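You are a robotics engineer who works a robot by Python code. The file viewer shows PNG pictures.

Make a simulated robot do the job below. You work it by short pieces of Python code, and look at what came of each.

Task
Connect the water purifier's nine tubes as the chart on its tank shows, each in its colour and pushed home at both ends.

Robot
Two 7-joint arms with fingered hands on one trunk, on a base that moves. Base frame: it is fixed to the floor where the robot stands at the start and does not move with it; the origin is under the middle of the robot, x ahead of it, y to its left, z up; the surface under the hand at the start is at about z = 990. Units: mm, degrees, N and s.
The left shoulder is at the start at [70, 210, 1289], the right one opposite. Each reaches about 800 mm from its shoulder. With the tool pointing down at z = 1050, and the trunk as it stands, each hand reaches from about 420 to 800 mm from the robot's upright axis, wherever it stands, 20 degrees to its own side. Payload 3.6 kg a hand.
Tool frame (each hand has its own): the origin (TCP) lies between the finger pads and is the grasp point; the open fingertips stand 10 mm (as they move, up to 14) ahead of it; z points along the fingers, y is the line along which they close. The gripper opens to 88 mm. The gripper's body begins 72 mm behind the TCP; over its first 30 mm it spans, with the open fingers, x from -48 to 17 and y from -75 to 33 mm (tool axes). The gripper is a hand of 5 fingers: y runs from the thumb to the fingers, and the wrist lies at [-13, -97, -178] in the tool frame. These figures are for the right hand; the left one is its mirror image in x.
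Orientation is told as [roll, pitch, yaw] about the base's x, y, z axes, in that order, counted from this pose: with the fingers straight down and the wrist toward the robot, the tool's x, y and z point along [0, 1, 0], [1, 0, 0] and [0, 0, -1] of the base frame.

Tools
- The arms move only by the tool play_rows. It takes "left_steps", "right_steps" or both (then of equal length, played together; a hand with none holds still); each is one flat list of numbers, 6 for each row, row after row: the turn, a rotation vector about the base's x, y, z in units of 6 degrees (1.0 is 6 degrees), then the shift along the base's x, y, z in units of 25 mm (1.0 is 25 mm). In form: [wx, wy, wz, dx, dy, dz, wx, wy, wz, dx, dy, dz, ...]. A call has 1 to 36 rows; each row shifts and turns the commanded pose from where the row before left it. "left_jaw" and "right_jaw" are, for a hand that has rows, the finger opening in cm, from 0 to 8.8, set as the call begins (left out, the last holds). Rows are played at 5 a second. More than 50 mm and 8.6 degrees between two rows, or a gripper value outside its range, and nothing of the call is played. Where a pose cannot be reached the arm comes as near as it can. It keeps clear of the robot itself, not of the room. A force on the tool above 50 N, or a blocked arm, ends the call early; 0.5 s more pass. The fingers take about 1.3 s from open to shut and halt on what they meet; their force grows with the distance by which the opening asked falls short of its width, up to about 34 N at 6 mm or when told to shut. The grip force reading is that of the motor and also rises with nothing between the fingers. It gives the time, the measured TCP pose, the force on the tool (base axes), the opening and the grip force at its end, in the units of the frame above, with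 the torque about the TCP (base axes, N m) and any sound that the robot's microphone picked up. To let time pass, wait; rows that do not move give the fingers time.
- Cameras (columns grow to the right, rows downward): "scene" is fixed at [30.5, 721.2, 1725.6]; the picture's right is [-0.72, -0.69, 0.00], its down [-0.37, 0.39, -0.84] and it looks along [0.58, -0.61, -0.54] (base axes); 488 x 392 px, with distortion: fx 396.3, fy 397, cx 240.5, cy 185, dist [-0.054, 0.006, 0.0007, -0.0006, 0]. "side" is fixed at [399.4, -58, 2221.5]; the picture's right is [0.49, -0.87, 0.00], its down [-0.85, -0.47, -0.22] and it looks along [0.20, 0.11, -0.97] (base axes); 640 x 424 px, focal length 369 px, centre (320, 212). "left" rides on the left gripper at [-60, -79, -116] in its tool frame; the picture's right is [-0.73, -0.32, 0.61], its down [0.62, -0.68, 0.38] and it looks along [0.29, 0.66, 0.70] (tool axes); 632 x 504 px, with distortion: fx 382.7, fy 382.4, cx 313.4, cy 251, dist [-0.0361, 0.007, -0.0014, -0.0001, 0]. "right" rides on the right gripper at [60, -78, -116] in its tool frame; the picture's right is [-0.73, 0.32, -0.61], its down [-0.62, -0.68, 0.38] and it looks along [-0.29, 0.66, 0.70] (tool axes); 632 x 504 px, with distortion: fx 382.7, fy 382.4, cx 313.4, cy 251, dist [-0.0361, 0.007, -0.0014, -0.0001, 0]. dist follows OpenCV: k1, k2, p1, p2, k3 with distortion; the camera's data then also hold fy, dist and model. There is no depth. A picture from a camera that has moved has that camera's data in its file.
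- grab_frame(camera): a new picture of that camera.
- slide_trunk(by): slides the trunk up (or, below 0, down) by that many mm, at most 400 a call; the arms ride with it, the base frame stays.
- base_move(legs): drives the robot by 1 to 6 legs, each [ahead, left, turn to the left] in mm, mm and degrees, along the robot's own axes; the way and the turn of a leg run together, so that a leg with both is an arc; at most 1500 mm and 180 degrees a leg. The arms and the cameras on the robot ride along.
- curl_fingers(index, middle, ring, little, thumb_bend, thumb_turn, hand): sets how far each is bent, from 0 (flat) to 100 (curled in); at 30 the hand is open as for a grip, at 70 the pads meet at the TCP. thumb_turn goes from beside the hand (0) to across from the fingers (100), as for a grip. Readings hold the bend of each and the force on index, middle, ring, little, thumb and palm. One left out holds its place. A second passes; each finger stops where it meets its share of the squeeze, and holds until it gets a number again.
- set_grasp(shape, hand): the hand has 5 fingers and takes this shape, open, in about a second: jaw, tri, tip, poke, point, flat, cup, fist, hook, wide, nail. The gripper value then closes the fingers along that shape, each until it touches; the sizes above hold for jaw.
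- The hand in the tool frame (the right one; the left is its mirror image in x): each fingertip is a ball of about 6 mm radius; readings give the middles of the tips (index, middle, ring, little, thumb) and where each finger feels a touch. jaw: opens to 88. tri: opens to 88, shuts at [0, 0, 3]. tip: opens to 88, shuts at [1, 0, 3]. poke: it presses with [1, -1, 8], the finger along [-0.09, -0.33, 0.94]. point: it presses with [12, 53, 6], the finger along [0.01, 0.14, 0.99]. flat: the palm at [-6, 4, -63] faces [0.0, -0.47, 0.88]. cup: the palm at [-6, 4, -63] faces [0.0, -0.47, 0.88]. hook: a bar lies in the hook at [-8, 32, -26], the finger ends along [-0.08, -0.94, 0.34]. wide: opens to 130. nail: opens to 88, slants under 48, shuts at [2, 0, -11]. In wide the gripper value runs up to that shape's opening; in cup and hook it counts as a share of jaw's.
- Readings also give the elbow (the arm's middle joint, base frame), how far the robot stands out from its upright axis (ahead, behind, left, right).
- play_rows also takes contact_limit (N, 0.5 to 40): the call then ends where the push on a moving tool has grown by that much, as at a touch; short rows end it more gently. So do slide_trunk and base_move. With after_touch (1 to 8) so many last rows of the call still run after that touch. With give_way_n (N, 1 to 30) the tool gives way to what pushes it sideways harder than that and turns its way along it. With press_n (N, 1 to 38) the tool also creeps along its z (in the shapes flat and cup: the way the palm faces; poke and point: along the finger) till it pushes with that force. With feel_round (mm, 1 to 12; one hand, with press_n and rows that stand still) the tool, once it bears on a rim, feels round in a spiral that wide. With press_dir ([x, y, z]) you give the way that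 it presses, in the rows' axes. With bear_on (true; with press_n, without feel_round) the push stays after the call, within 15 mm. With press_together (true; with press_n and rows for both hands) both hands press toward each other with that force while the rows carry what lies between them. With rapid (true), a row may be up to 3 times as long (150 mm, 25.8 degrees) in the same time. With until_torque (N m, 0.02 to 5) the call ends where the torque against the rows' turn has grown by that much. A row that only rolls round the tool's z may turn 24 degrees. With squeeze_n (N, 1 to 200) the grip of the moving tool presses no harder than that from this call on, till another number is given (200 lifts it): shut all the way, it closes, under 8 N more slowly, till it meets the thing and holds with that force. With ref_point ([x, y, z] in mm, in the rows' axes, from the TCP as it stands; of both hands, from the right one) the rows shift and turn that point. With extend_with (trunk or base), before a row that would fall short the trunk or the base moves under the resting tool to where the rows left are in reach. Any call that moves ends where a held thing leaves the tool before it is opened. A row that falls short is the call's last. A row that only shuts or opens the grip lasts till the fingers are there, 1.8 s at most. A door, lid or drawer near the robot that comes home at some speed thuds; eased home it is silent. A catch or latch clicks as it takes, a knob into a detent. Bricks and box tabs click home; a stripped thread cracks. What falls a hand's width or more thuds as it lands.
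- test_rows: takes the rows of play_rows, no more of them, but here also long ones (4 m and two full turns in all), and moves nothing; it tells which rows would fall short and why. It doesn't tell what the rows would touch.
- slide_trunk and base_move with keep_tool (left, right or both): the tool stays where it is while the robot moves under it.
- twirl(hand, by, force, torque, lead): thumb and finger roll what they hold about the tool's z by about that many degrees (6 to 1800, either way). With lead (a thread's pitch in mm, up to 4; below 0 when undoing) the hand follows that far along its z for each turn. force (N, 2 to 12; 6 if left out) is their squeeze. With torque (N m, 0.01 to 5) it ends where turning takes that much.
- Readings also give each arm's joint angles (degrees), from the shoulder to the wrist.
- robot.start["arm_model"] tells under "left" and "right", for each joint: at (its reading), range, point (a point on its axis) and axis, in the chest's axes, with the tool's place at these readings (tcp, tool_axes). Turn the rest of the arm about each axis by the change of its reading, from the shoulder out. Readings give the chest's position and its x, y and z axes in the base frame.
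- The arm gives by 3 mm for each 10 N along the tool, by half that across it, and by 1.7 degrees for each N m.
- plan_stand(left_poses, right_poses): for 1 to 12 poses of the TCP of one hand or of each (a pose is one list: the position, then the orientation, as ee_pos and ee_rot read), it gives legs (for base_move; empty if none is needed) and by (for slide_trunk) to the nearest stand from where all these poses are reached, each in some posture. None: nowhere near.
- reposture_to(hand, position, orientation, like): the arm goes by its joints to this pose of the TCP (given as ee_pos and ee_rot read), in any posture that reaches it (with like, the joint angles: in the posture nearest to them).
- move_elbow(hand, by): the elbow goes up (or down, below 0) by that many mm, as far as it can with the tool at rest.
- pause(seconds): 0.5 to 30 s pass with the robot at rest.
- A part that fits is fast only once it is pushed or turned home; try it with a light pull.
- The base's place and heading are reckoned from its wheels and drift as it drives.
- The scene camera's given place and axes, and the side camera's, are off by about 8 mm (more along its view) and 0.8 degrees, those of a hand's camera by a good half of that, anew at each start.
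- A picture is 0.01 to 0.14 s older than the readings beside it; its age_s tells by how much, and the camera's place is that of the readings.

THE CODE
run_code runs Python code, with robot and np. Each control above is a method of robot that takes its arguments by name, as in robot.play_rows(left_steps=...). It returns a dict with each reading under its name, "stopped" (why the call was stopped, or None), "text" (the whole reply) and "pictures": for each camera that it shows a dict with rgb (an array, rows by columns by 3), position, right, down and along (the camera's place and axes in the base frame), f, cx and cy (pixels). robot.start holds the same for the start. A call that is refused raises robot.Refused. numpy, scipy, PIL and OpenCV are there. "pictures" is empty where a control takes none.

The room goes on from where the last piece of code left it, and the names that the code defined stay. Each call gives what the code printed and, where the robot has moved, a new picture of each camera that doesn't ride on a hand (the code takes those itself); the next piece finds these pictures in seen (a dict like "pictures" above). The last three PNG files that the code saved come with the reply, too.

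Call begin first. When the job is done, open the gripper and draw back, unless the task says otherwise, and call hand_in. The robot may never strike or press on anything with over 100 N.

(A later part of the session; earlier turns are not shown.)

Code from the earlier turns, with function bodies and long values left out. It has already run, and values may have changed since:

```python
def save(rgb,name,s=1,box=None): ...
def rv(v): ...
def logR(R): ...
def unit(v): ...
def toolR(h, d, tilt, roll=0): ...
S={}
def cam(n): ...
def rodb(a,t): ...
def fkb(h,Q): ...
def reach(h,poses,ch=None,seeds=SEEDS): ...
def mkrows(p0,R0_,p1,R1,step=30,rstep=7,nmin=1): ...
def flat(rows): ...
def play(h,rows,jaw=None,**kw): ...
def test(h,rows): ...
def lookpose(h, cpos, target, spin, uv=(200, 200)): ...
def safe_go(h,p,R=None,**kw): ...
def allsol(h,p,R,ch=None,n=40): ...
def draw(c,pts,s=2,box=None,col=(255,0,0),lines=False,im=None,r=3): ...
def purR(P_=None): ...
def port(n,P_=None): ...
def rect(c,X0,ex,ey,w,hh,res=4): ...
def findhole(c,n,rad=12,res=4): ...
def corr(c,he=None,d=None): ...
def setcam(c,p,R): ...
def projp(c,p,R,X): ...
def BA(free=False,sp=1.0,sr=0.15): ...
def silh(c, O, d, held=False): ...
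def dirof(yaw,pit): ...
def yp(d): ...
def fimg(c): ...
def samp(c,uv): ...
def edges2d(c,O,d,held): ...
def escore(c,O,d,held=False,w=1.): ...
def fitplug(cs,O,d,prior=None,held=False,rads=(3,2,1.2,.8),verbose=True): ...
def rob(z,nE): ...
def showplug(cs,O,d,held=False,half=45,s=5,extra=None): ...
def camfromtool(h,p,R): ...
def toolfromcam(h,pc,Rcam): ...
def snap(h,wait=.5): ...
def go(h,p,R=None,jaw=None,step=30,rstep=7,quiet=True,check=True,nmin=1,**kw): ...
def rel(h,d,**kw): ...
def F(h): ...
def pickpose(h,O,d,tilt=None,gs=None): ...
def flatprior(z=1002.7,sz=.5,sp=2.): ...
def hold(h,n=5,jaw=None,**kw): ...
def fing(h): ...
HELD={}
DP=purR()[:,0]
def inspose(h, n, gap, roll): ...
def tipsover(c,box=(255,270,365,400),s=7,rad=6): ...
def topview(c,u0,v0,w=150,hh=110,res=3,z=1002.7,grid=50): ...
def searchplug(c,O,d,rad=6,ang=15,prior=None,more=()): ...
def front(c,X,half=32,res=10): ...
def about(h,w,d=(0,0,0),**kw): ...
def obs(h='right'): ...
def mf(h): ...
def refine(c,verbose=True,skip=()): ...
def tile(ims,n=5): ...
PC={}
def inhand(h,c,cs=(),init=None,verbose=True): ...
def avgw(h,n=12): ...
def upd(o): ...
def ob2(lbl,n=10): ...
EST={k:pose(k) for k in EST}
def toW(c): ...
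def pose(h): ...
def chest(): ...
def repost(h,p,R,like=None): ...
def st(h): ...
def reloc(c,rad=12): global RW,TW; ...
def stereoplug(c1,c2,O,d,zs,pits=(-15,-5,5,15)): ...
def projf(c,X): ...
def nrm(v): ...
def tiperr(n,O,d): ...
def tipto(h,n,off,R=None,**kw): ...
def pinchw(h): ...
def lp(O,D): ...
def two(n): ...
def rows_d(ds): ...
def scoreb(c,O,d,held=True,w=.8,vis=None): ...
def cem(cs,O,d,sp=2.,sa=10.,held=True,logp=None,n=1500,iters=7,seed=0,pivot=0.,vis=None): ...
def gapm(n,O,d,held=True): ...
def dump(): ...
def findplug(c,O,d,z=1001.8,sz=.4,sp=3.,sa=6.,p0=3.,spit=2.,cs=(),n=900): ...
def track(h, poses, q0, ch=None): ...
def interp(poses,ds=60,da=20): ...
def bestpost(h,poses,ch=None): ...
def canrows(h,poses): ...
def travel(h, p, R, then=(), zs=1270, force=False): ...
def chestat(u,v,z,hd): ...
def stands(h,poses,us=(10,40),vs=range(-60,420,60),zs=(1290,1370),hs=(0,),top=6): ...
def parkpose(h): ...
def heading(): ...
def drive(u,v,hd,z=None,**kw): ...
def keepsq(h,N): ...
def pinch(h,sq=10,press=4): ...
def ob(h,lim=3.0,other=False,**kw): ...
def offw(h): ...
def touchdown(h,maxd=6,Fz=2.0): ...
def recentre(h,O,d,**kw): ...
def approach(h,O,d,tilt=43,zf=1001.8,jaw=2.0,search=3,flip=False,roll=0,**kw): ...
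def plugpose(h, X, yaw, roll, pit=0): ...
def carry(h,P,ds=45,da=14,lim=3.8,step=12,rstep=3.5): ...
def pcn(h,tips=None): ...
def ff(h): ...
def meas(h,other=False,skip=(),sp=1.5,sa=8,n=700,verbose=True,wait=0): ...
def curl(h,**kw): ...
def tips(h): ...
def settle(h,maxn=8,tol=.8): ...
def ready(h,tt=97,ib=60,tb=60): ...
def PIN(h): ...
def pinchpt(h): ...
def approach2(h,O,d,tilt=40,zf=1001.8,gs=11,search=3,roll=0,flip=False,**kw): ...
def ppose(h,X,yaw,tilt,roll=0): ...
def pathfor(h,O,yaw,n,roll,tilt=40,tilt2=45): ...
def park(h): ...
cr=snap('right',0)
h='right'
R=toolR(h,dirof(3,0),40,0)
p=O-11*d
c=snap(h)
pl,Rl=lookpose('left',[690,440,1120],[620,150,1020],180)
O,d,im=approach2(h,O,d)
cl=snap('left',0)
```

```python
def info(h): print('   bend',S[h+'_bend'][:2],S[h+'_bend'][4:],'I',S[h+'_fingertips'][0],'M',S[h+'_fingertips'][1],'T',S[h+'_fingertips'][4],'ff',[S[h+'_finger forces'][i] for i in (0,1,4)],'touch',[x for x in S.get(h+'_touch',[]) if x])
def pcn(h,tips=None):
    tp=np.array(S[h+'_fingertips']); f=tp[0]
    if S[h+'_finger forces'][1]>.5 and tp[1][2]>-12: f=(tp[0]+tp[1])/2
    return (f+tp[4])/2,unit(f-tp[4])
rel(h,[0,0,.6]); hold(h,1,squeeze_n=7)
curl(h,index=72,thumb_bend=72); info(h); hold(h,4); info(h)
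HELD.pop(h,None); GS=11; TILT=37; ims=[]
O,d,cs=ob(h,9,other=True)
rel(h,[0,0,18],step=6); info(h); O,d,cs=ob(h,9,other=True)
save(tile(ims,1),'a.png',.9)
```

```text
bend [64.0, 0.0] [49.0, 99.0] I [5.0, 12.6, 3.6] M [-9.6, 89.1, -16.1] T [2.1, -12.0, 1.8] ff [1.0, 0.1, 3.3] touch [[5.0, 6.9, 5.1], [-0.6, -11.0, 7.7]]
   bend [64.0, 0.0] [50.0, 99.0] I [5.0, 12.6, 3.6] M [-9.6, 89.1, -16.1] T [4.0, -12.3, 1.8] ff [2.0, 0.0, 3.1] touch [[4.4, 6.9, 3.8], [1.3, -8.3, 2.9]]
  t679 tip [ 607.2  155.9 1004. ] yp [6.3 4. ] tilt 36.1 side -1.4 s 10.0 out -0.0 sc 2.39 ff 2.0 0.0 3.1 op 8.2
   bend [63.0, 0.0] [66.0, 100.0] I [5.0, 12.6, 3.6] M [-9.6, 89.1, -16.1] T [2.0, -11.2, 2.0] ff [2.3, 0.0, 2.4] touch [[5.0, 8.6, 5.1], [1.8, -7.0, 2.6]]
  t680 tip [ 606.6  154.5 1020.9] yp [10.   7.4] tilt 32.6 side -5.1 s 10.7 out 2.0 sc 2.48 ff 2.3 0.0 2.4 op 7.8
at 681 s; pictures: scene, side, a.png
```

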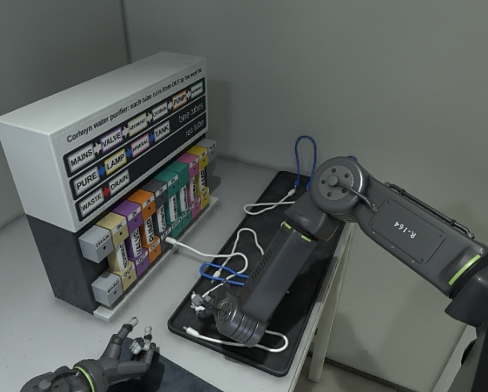

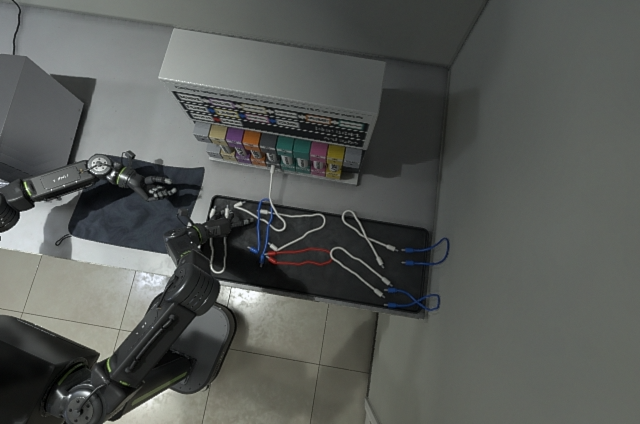

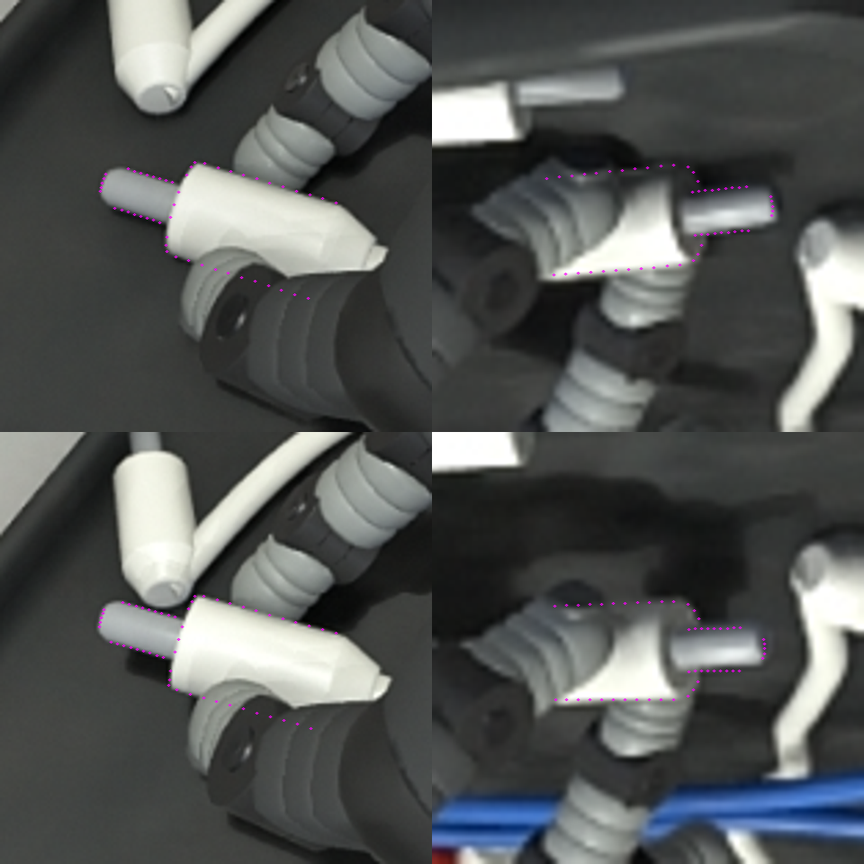

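```python
ims=[]
rel(h,[0,0,4],step=4)
curl(h,middle=58); settle(h); info(h)
O,d,cs=ob(h,9,other=True)
curl(h,middle=70); settle(h); info(h)
O,d,cs=ob(h,9,other=True)
save(tile(ims,1),'a.png',.9)
```

```text
bend [62.0, 13.0] [69.0, 100.0] I [5.9, 13.5, 5.8] M [-11.3, 73.4, -1.3] T [2.3, -9.1, 2.3] ff [3.0, 0.1, 3.0] touch [[5.3, 8.9, 5.4], [3.1, -4.5, 3.4]]
  t684 tip [ 607.6  153.6 1025.6] yp [10.   9.7] tilt 30.4 side -5.1 s 10.3 out 1.5 sc 2.25 ff 3.0 0.1 3.0 op 7.6
   bend [61.0, 25.0] [73.0, 100.0] I [6.2, 14.6, 5.2] M [-12.0, 55.7, 6.1] T [2.9, -8.0, 4.7] ff [3.1, 0.0, 3.2] touch [[5.4, 10.6, 5.1], [1.8, -3.9, 4.3]]
  t686 tip [ 608.2  153.  1024.5] yp [9.7 9.9] tilt 30.2 side -4.8 s 9.8 out 2.2 sc 2.28 ff 3.1 0.0 3.2 op 7.3
at 686 s; pictures: scene, side, a.png
```

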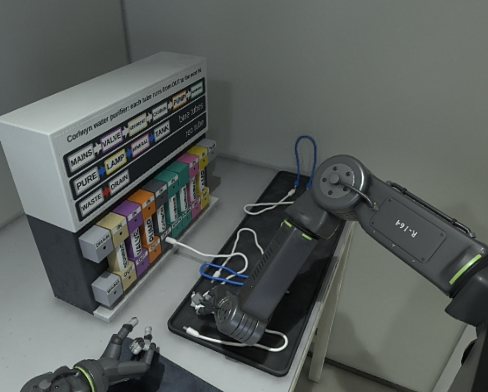

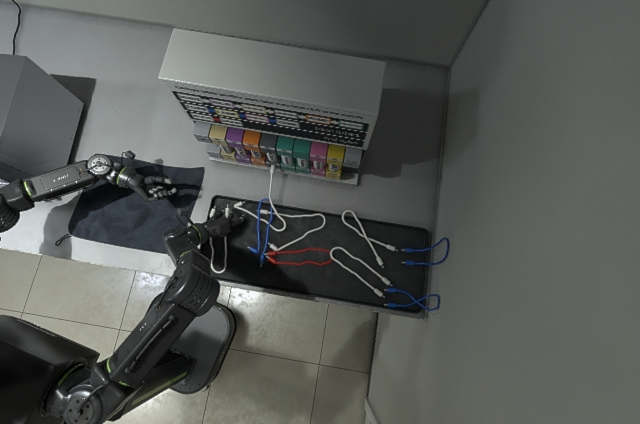

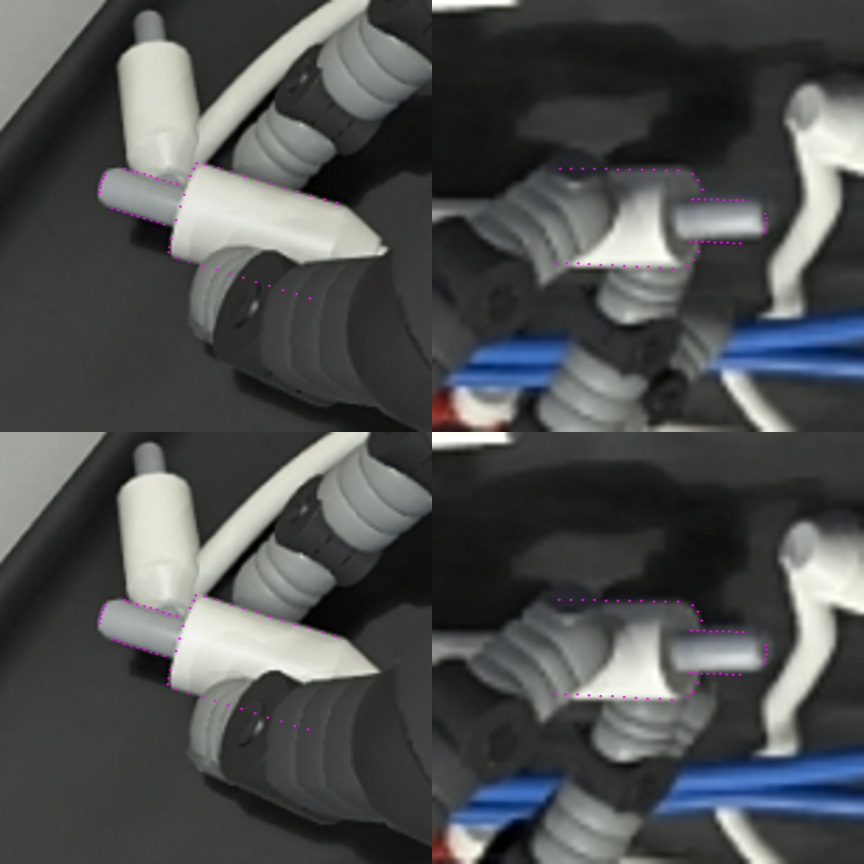

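```python
hold(h,5); info(h)
for k in range(5):
    curl(h,middle=70); info(h)
    if S[h+'_finger forces'][1]>.5 or S[h+'_bend'][1]>67: break
ims=[]; O,d,cs=ob(h,9,other=True)
save(tile(ims,1),'a.png',.9)
```

```text
bend [61.0, 25.0] [73.0, 100.0] I [6.2, 14.6, 5.2] M [-12.0, 55.7, 6.1] T [2.9, -8.0, 4.7] ff [3.1, 0.0, 3.1] touch [[5.1, 9.6, 4.9], [2.3, -4.0, 3.6]]
   bend [61.0, 34.0] [74.0, 100.0] I [5.8, 13.6, 5.2] M [-11.3, 43.0, 8.8] T [-0.1, -8.2, 3.5] ff [2.5, 0.0, 2.6] touch [[5.1, 10.4, 5.4], [0.4, -3.0, 4.6]]
   bend [61.0, 45.0] [73.0, 100.0] I [5.8, 13.6, 5.2] M [-11.0, 31.3, 9.0] T [3.5, -8.8, 3.4] ff [2.3, 0.0, 2.4] touch [[5.4, 9.3, 6.1], [2.8, -3.4, 5.8]]
   bend [61.0, 56.0] [71.0, 99.0] I [5.8, 13.6, 5.2] M [-9.8, 19.2, 6.6] T [3.8, -9.4, 3.4] ff [2.3, 0.1, 2.1] touch [[5.5, 8.9, 6.0], [3.4, -3.6, 6.1]]
   bend [62.0, 63.0] [70.0, 99.0] I [5.8, 13.6, 5.2] M [-9.0, 11.7, 5.4] T [5.1, -8.0, 5.0] ff [2.1, 1.4, 3.6] touch [[6.3, 9.0, 5.8], [-8.5, 6.6, 4.3], [2.9, -4.9, 6.1]]
  t692 tip [ 609.7  150.5 1024.6] yp [ 0.6 11.2] tilt 28.9 side 4.2 s 13.3 out 1.4 sc 2.18 ff 2.1 1.4 3.6 op 7.3
at 692 s; pictures: scene, side, a.png
```

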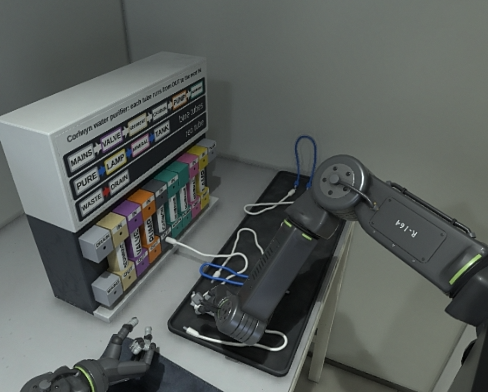

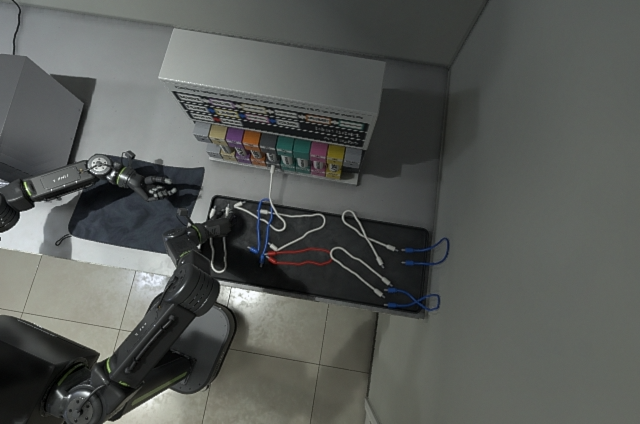

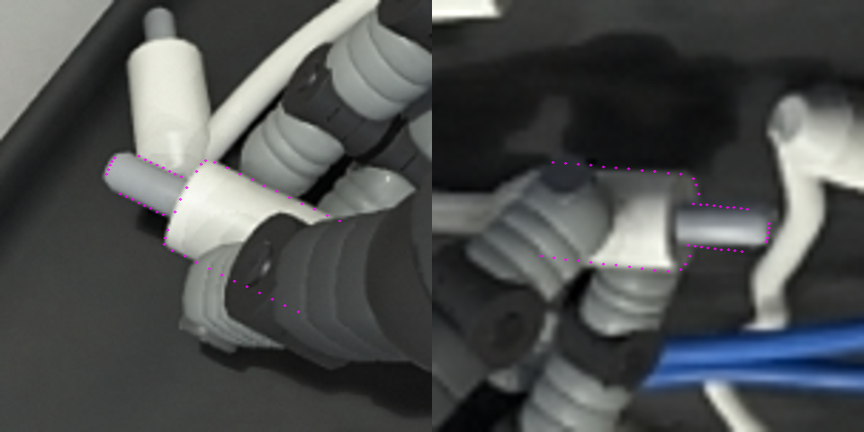

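```python
ims=[]
curl(h,middle=72,thumb_turn=100); info(h)
hold(h,1,squeeze_n=14); curl(h,index=72,middle=72,thumb_bend=72); info(h); O,d,cs=ob(h,9,other=True)
curl(h,index=72,middle=72,thumb_bend=72); info(h); hold(h,10); info(h); O,d,cs=ob(h,9,other=True)
save(tile(ims,1),'a.png',.9)
```

```text
bend [63.0, 64.0] [70.0, 100.0] I [6.1, 11.8, 5.0] M [-9.0, 11.7, 5.4] T [3.0, -10.5, 4.0] ff [1.7, 2.8, 4.6] touch [[5.3, 7.9, 6.4], [-7.7, 6.6, 2.9], [1.6, -6.6, 5.3]]
   bend [65.0, 66.0] [67.0, 100.0] I [4.9, 11.2, 4.2] M [-9.8, 9.9, 4.1] T [1.2, -10.5, 2.2] ff [5.5, 5.6, 10.7] touch [[4.6, 7.5, 5.5], [-8.3, 7.8, 2.2], [1.1, -6.2, 3.7]]
  t694 tip [ 606.6  154.6 1022.3] yp [7.7 4.9] tilt 35.2 side -2.8 s 13.4 out 0.8 sc 2.33 ff 5.5 5.6 10.7 op 6.1
   bend [67.0, 67.0] [70.0, 100.0] I [5.3, 9.2, 3.6] M [-9.1, 9.1, 2.5] T [-0.5, -11.1, 4.0] ff [3.4, 4.1, 7.3] touch [[4.3, 6.0, 5.5], [-8.8, 5.5, 1.9], [-1.3, -7.0, 3.3]]
   bend [67.0, 67.0] [70.0, 100.0] I [5.3, 9.2, 3.6] M [-9.1, 9.1, 2.5] T [-1.2, -11.8, 4.3] ff [3.2, 4.2, 7.3] touch [[4.2, 6.7, 5.1], [-9.2, 5.6, 2.3], [-0.9, -6.6, 4.1]]
  t698 tip [ 606.9  154.2 1019.2] yp [4.  1.8] tilt 38.3 side 0.9 s 13.9 out 1.7 sc 2.48 ff 3.2 4.2 7.3 op 6.2
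at 698 s; pictures: scene, side, a.png
```

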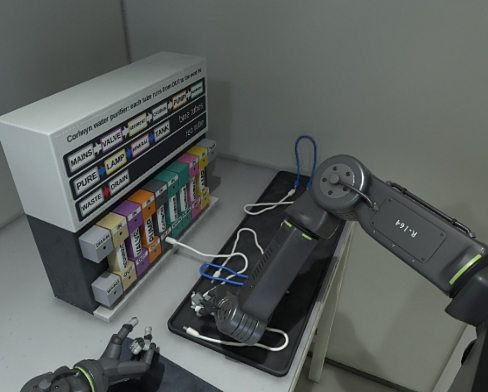

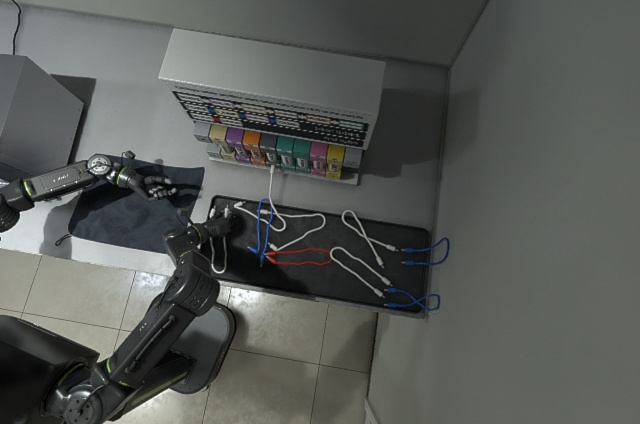

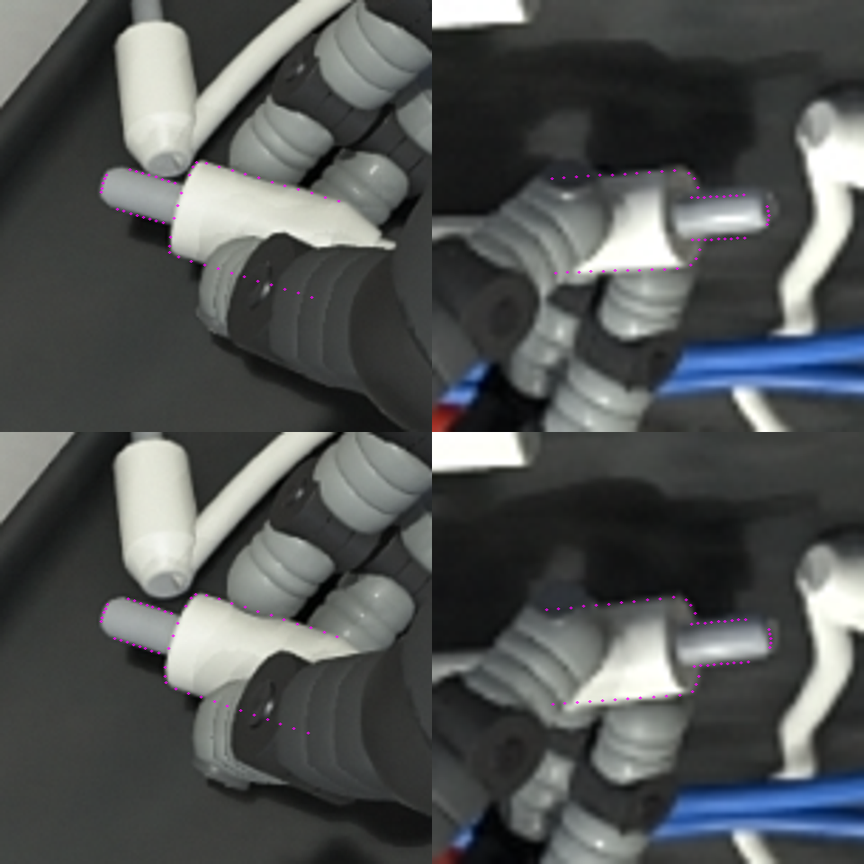

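```python
n='B0'
pl,Rl=lookpose('left',[680,490,1110],port(n),180); print(pl); go('left',pl,Rl)
ims=[]
rel(h,[0,0,35],step=8); O,d,cs=ob(h,5); info(h)
p,R=inspose(h,n,25,5); print(canrows(h,[(p,R),inspose(h,n,-12,5)]))
O,d,cs=carry(h,[(p,R)],ds=50,lim=5); info(h)
O,d,cs=ob(h,5,other=True); print(tiperr(n,O,d))
save(tile(ims[:-1],5),'a.png',.6); save(ims[-1],'b.png'); save(np.hstack([cs[0]['rgb'],cs[1]['rgb']]),'c.png',1.2)
```

```text
[ 681.69  339.58 1132.63]
  t701 tip [ 606.   155.3 1055.9] yp [5.2 5. ] tilt 35.1 side -0.3 s 13.6 out 1.1 sc 2.17 ff 3.4 4.1 7.2 op 6.2
   bend [67.0, 67.0] [70.0, 100.0] I [5.3, 9.2, 3.6] M [-9.1, 9.1, 2.5] T [-1.2, -11.8, 4.3] ff [3.4, 4.1, 7.2] touch [[3.8, 5.5, 5.6], [-9.2, 6.4, 2.3], [-1.4, -7.2, 3.6]]
(True, 'every row is in reach')
  t702 tip [ 649.7  176.5 1058.3] yp [4.7 4.9] tilt 33.8 side -1.9 s 13.5 out 1.8 sc 1.52 ff 3.3 4.3 7.2 op 6.2
  t704 tip [ 689.4  199.7 1058.1] yp [2.1 0.1] tilt 36.7 side -1.6 s 13.4 out 1.0 sc 1.52 ff 3.0 4.2 7.2 op 6.6
  t705 tip [ 731.2  221.1 1058.9] yp [-1.3 -5.6] tilt 40.8 side 0.1 s 13.4 out 1.8 sc 1.67 ff 2.9 4.2 7.2 op 6.6
   bend [67.0, 67.0] [70.0, 100.0] I [5.3, 9.2, 3.6] M [-9.1, 9.1, 2.5] T [-1.2, -10.6, 4.2] ff [2.9, 4.2, 7.2] touch [[3.2, 5.0, 5.3], [-8.9, 5.9, 1.9], [-0.6, -7.4, 4.2]]
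  t705 tip [ 731.3  220.9 1058.2] yp [-1.5 -7.7] tilt 42.8 side 0.5 s 13.6 out 1.5 sc 1.89 ff 2.9 4.2 7.2 op 6.6
[-26.3    0.02  -2.38]
at 705 s; pictures: scene, side, a.png, b.png, c.png
```

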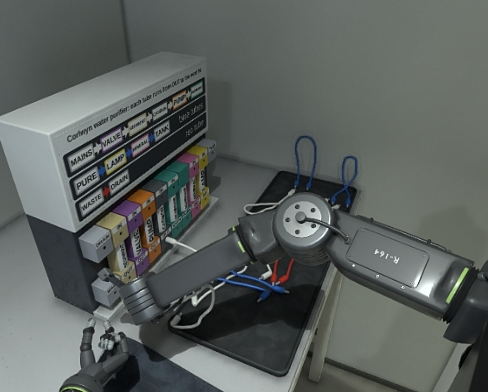

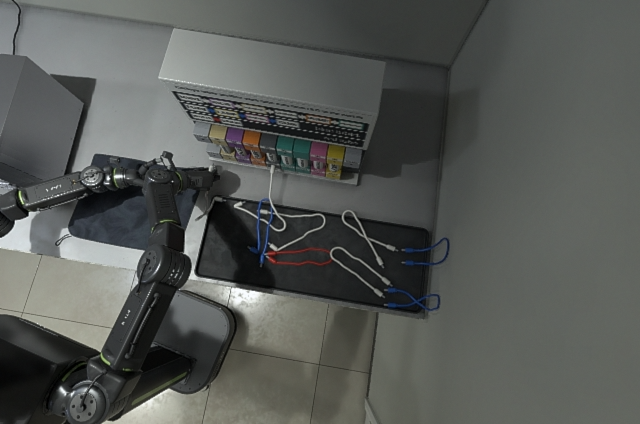

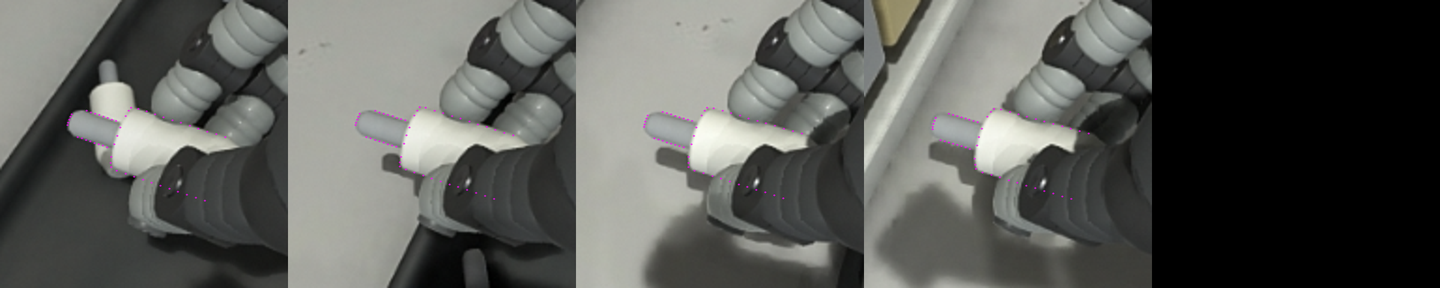

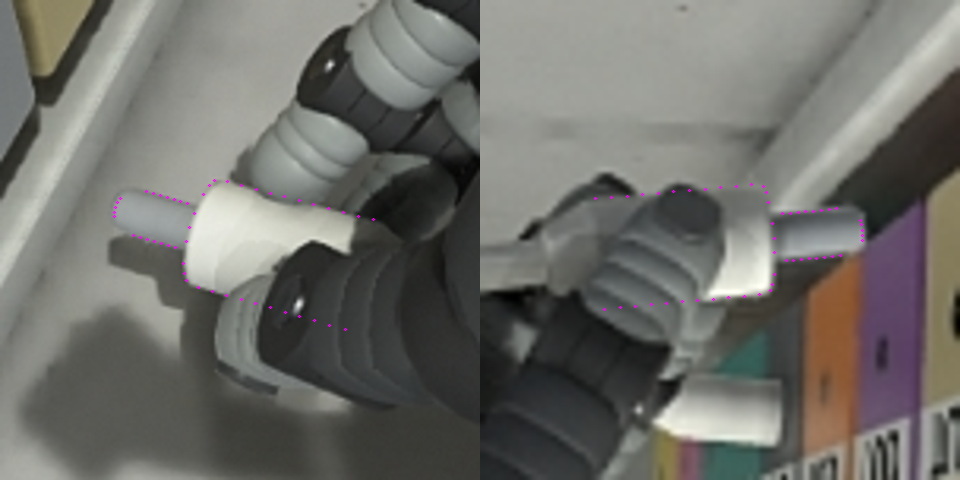

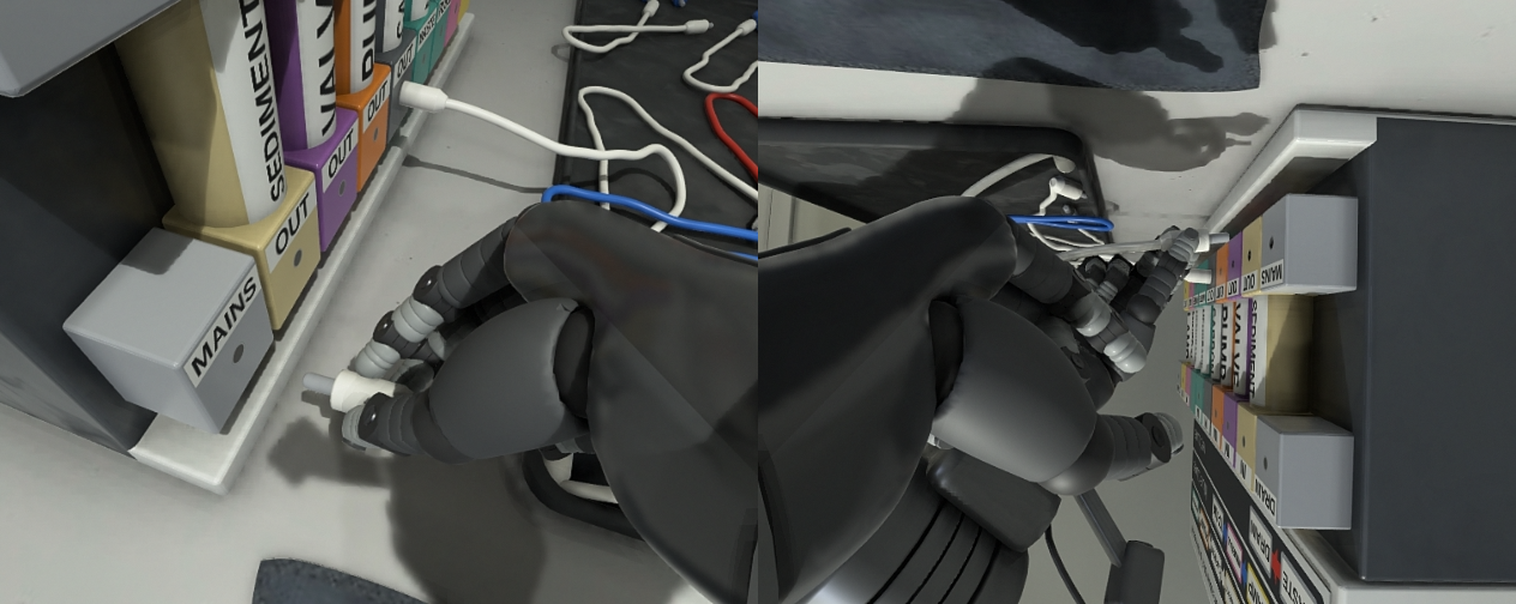

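```python
def align(h,n,gap,roll,other=True,it=3,tol=.6,atol=2.):
    for k in range(it):
        p,R=inspose(h,n,gap,roll); go(h,p,R,step=6,rstep=2.5); hold(h,2)
        O,d,cs=ob(h,6,other=other,skip=[n] if gap<10 else (),sp=.8,sa=3); e=tiperr(n,O,d); a=yp(purR().T@d)
        if np.hypot(e[1],e[2])<tol and np.hypot(*a)<atol: break
    print('  aim',e,np.round(a,1)); return O,d,cs
ims=[]
O,d,cs=align(h,n,14,5,it=1); O,d,cs=align(h,n,3,5)
save(ims[-1],'b.png')
```

```text
t707 tip [ 744.5  221.7 1059.7] yp [-1.7  2.4] tilt 40.5 side 0.4 s 13.8 out 1.6 sc 2.02 ff 2.9 4.3 7.1 op 6.6
  aim [-13.1    1.1   -0.87] [-0.3  2.4]
  t709 tip [ 754.6  219.  1060. ] yp [-1.   0.4] tilt 40.1 side 0.3 s 14.0 out 3.2 sc 1.74 ff 2.9 4.3 7.0 op 6.6
  t712 tip [ 755.1  220.6 1060.7] yp [-1.3 -1.4] tilt 41.6 side 0.3 s 14.4 out 3.1 sc 1.74 ff 3.0 4.2 7.1 op 6.6
  aim [-2.5   0.3   0.12] [ 0.1 -1.4]
at 712 s; pictures: scene, side, b.png
```

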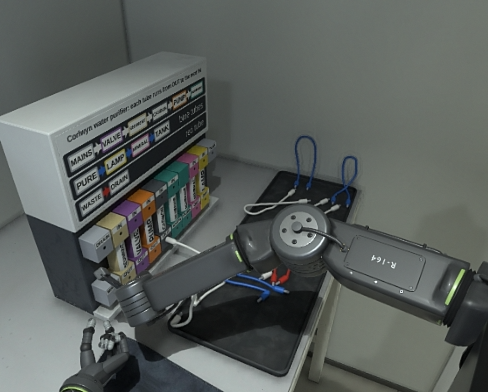

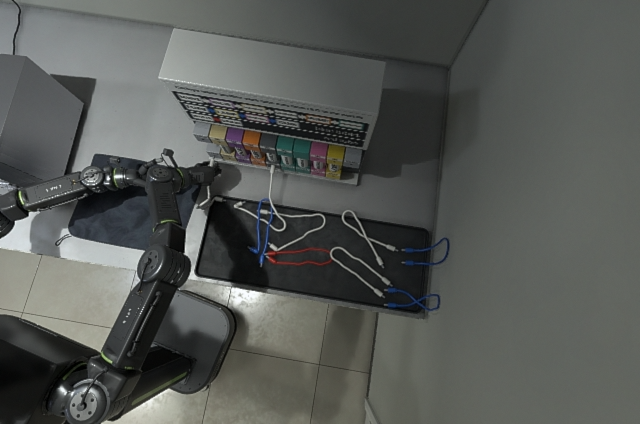

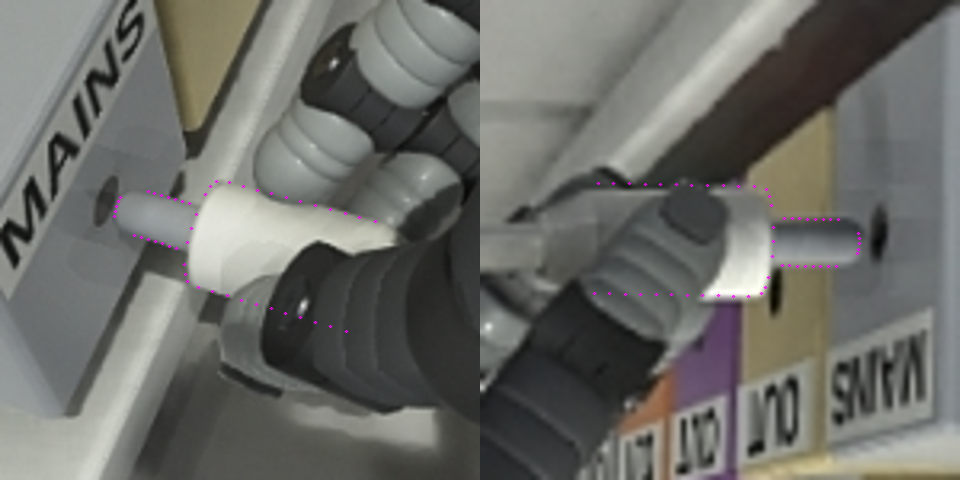

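```python
def two(n,other=True):
    cs=[snap(h,0)]+([snap('left' if h=='right' else 'right',0)] if other else [])
    for c in cs: refine(c,False,[n])
    return cs
def gapm(n,O,d,held=True,other=True):
    cs=two(n,other); c=cs[0]
    if held: Ot,dt=HELD[h]; O=c['tp']+c['tR']@Ot; d=c['tR']@dt; O=O-DP*max(0,(O-port(n))@DP)
    def lp(O,D):
        t=O-((O-port(n))@DP/(D@DP))[:,None]*D-port(n); return -.02*(t**2).sum(1)
    O,d,sb=cem(cs,O,d,1.5,3,held=held,n=700,iters=7,vis=max(0,(port(n)-O)@DP-1),logp=lp)
    Ot=c['tR'].T@(O-c['tp']); dt=c['tR'].T@d; PC[h]=pcn(h)[0]; f=S[h+'_finger forces']
    if held: HELD[h]=(Ot,dt)
    print('   O',np.round(purR().T@(O-port(n)),1),np.round(yp(purR().T@d),1),'s %.1f out %.1f sc %.2f'%((Ot-PC[h])@dt,offw(h),sb),'F',np.round(mf(h),1),f[0],f[1],f[4]); ims.append(showplug(cs,O,d,held)); return O,d
ims=[]; hold(h,3); F0=mf(h); print(F0)
for k in range(4):
    o=play(h,rows_d([DP*1.0]*3)+[[0]*6]*3); O,d=gapm(n,O,d)
    if (F0-mf(h))@DP>4: break
save(tile(ims,2),'a.png',.75)
```

```text
[-0.3  -0.12  0.08]
   O [-12.8  -0.   -1.2] [-2.1 -2.9] s 13.9 out 2.4 sc 1.61 F [-0.1 -0.  -0.4] 2.9 4.4 7.1
   O [-10.1   0.2  -0.4] [-0.2 -3.1] s 14.2 out 3.0 sc 1.73 F [-0.4 -0.4 -0.1] 3.1 4.3 6.9
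   O [-8.9  0.3 -0.1] [ 0.4 -3.5] s 14.1 out 2.5 sc 1.69 F [-2.2 -0.4 -0.2] 3.1 4.6 6.9
   O [-8.1  0.2  0.2] [-1.9 -4.1] s 13.0 out 1.9 sc 1.73 F [-5.5 -0.1  0. ] 3.4 4.8 7.5
at 718 s; pictures: scene, side, a.png
```

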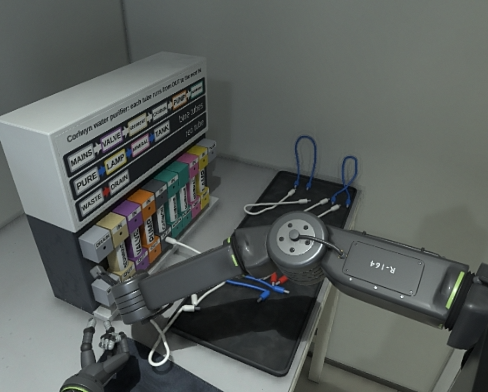

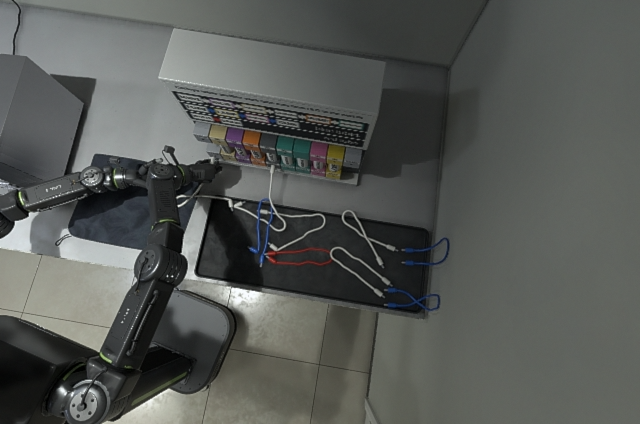

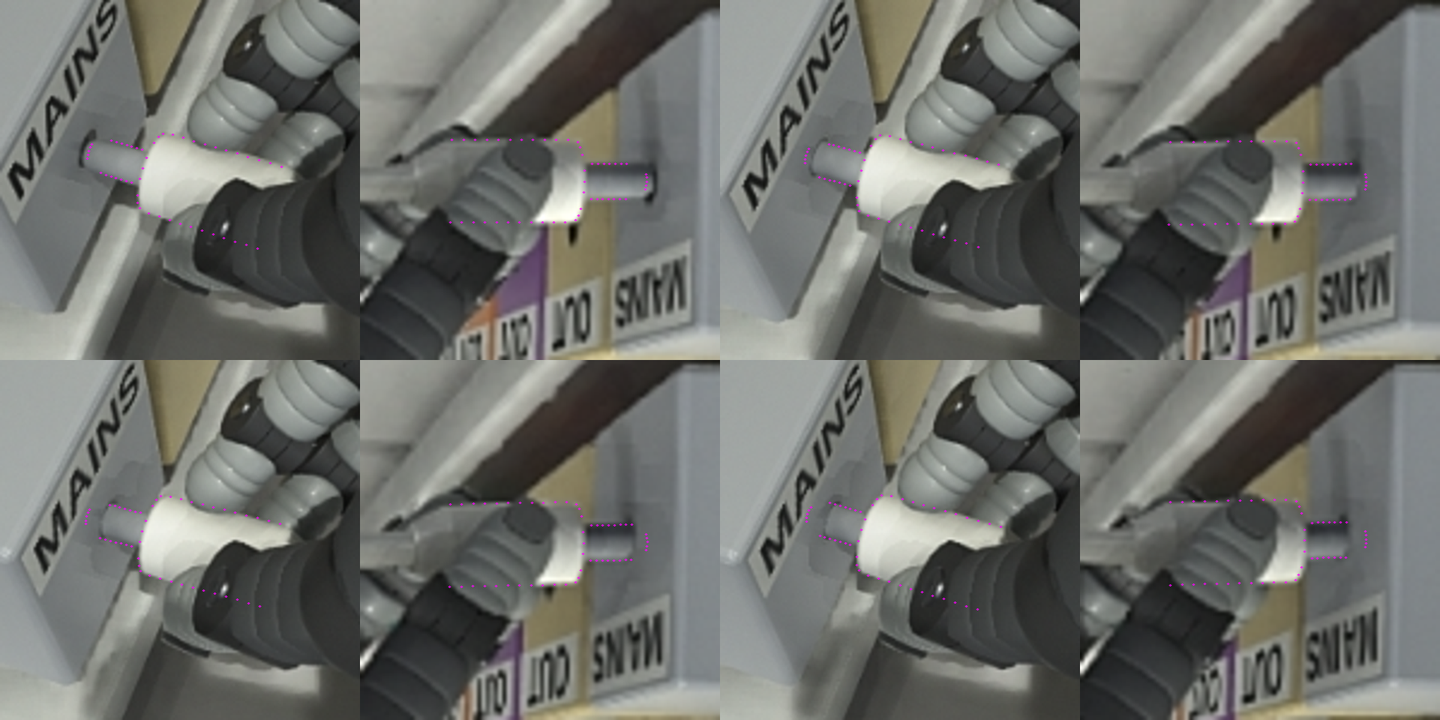

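```python
ims=[]
play(h,rows_d([[0,0,-1.0]])+[[0]*6]*2,squeeze_n=24); curl(h,index=73,middle=73,thumb_bend=73); hold(h,2); info(h); O,d=gapm(n,O,d)
for k in range(5):
    a=yp(purR().T@d); lat=np.clip(np.radians(a)*20*.7,-.8,.8)
    o=play(h,rows_d([DP*1.0+np.array([0,lat[0],lat[1]])/3]*3)+[[0]*6]*3); O,d=gapm(n,O,d)
    if (F0-mf(h))@DP>15 or 'heard' in o or (HELD[h][0]-PC[h])@HELD[h][1]<9: break
info(h)
save(tile(ims,2),'a.png',.75)
```

```text
STOPPED: stopped in row 2 (right hand): the held thing left the tool; the commanded pose is now the
   bend [78.0, 73.0] [73.0, 100.0] I [4.5, -10.7, -6.1] M [-7.8, 2.1, -0.8] T [-11.2, 9.7, -8.8] ff [0.0, 0.0, 0.0] touch []
   O [-10.6  -1.7  -1.8] [4.3 6.9] s 14.6 out -10.2 sc 0.99 F [ 0.4 -4.6  0.7] 0.0 0.0 0.0
   O [-6.9  0.7 -1.3] [-2.7  6.5] s 16.2 out -10.7 sc 1.07 F [ 0.1 -0.1 -0.4] 0.0 0.0 0.0
   O [-7.1  0.6  0.5] [-2.6 -2. ] s 14.4 out -8.2 sc 0.97 F [0.3 0.1 0.3] 0.0 0.0 0.0
   O [-1.4  0.4 -0.1] [3.1 7.1] s 14.4 out -10.2 sc 1.11 F [-0.1  0.1 -0.1] 0.0 0.0 0.0
   O [-2.1 -0.1  0.3] [ 3.1 16.6] s 8.5 out -12.1 sc 1.09 F [-0.  -0.2 -0.4] 0.1 0.1 0.0
   bend [78.0, 73.0] [73.0, 100.0] I [4.5, -10.7, -6.1] M [-7.8, 2.1, -0.8] T [-11.2, 9.7, -8.8] ff [0.1, 0.1, 0.0] touch []
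at 727 s; pictures: scene, side, a.png
```

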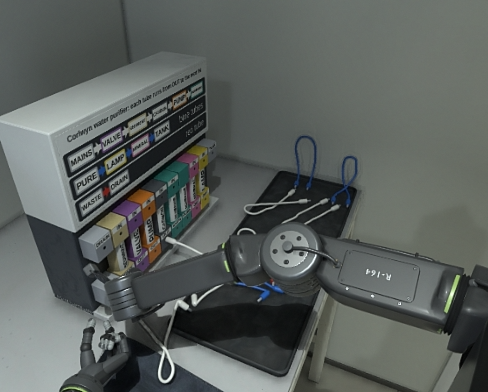

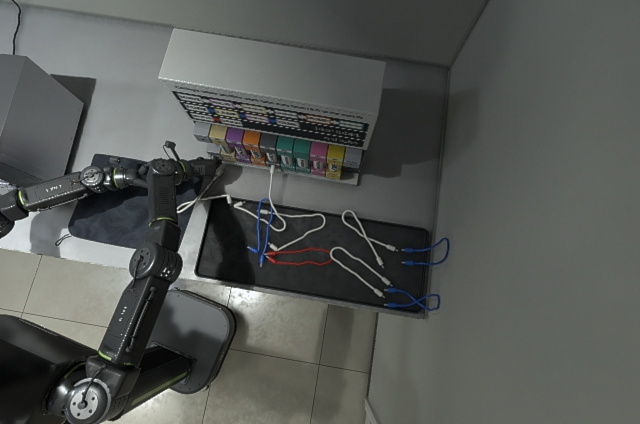

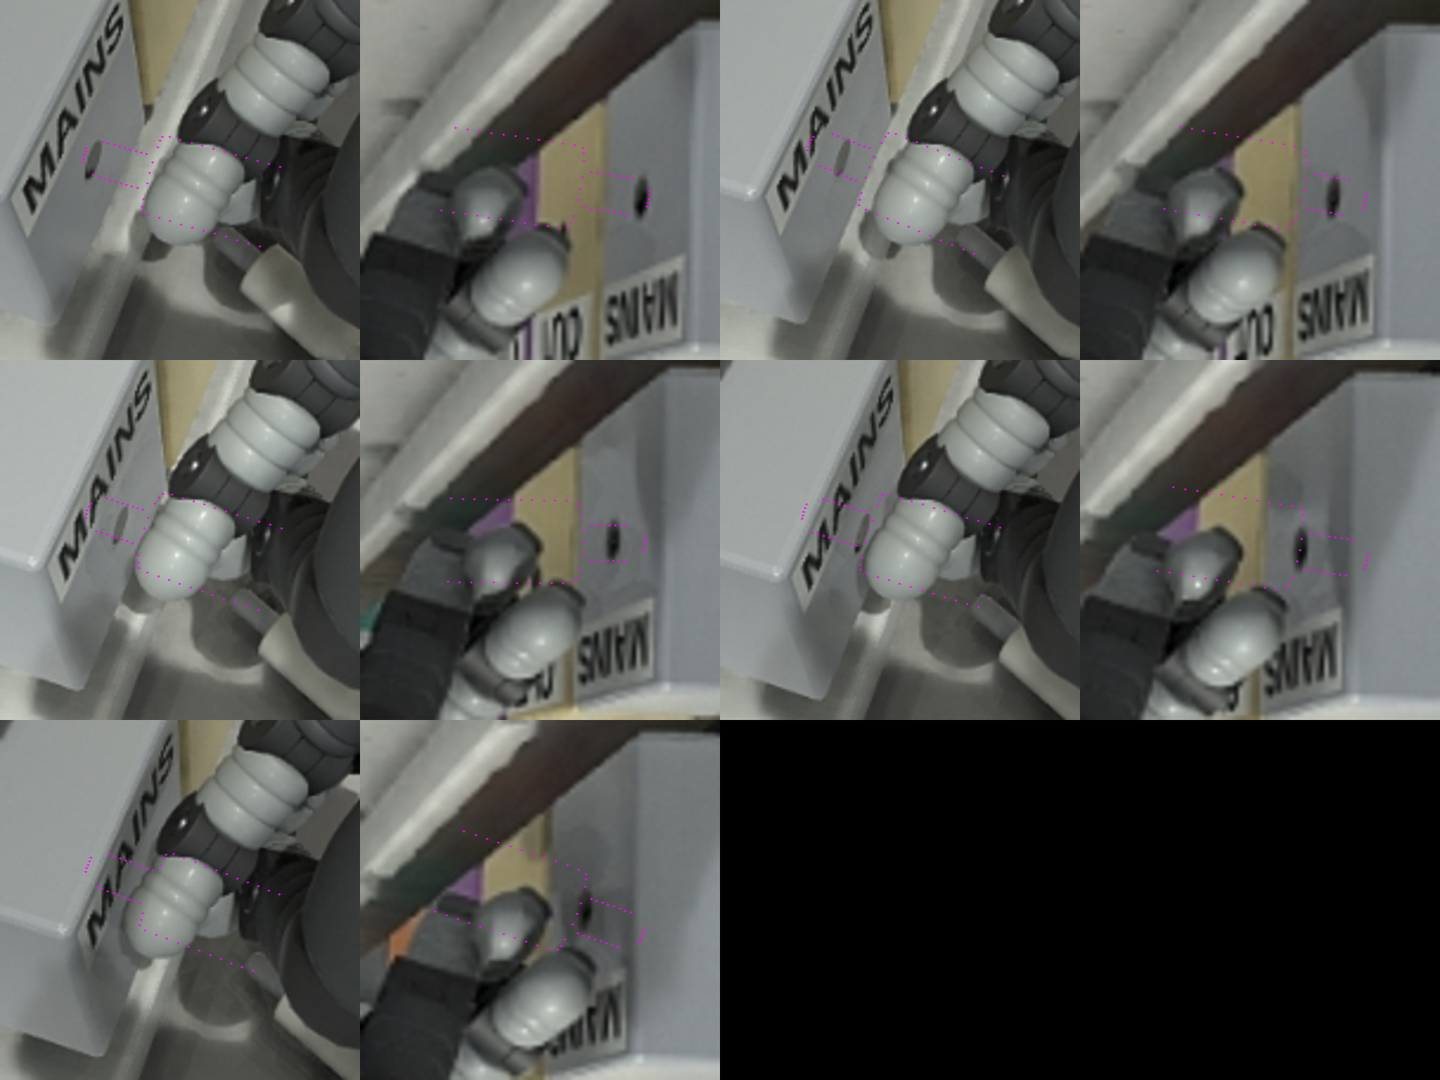

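```python
EST[h]=pose(h); rel(h,[-45,0,10],step=15); ready(h); hold(h,1,squeeze_n=7)
rel(h,[-20,0,25],step=15)
c=snap(h); refine(c); save(c['rgb'],'b.png',1.5); save(topview(c,660,210,130,110,4,z=997),'a.png'); save(cam('left')['rgb'],'c.png',1.5)
```

```text
bend [60.0, 0.0, 100.0, 100.0, 58.0, 98.0] tips [5.8, 17.1, 3.3] [-9.1, 89.2, -17.1] [-20.3, -8.1, -51.6] [4.6, -17.8, 1.6] ff [0.0, 0.0, 0.1, 0.0, 0.0, 0.0]
refine ['T0', 'T1', 'B0', 'B1', 'B2', 'B3'] [-0.56 -0.54  0.39  0.02 -0.03  0.01] res 0.08
at 736 s; pictures: scene, side, b.png, a.png, c.png
```

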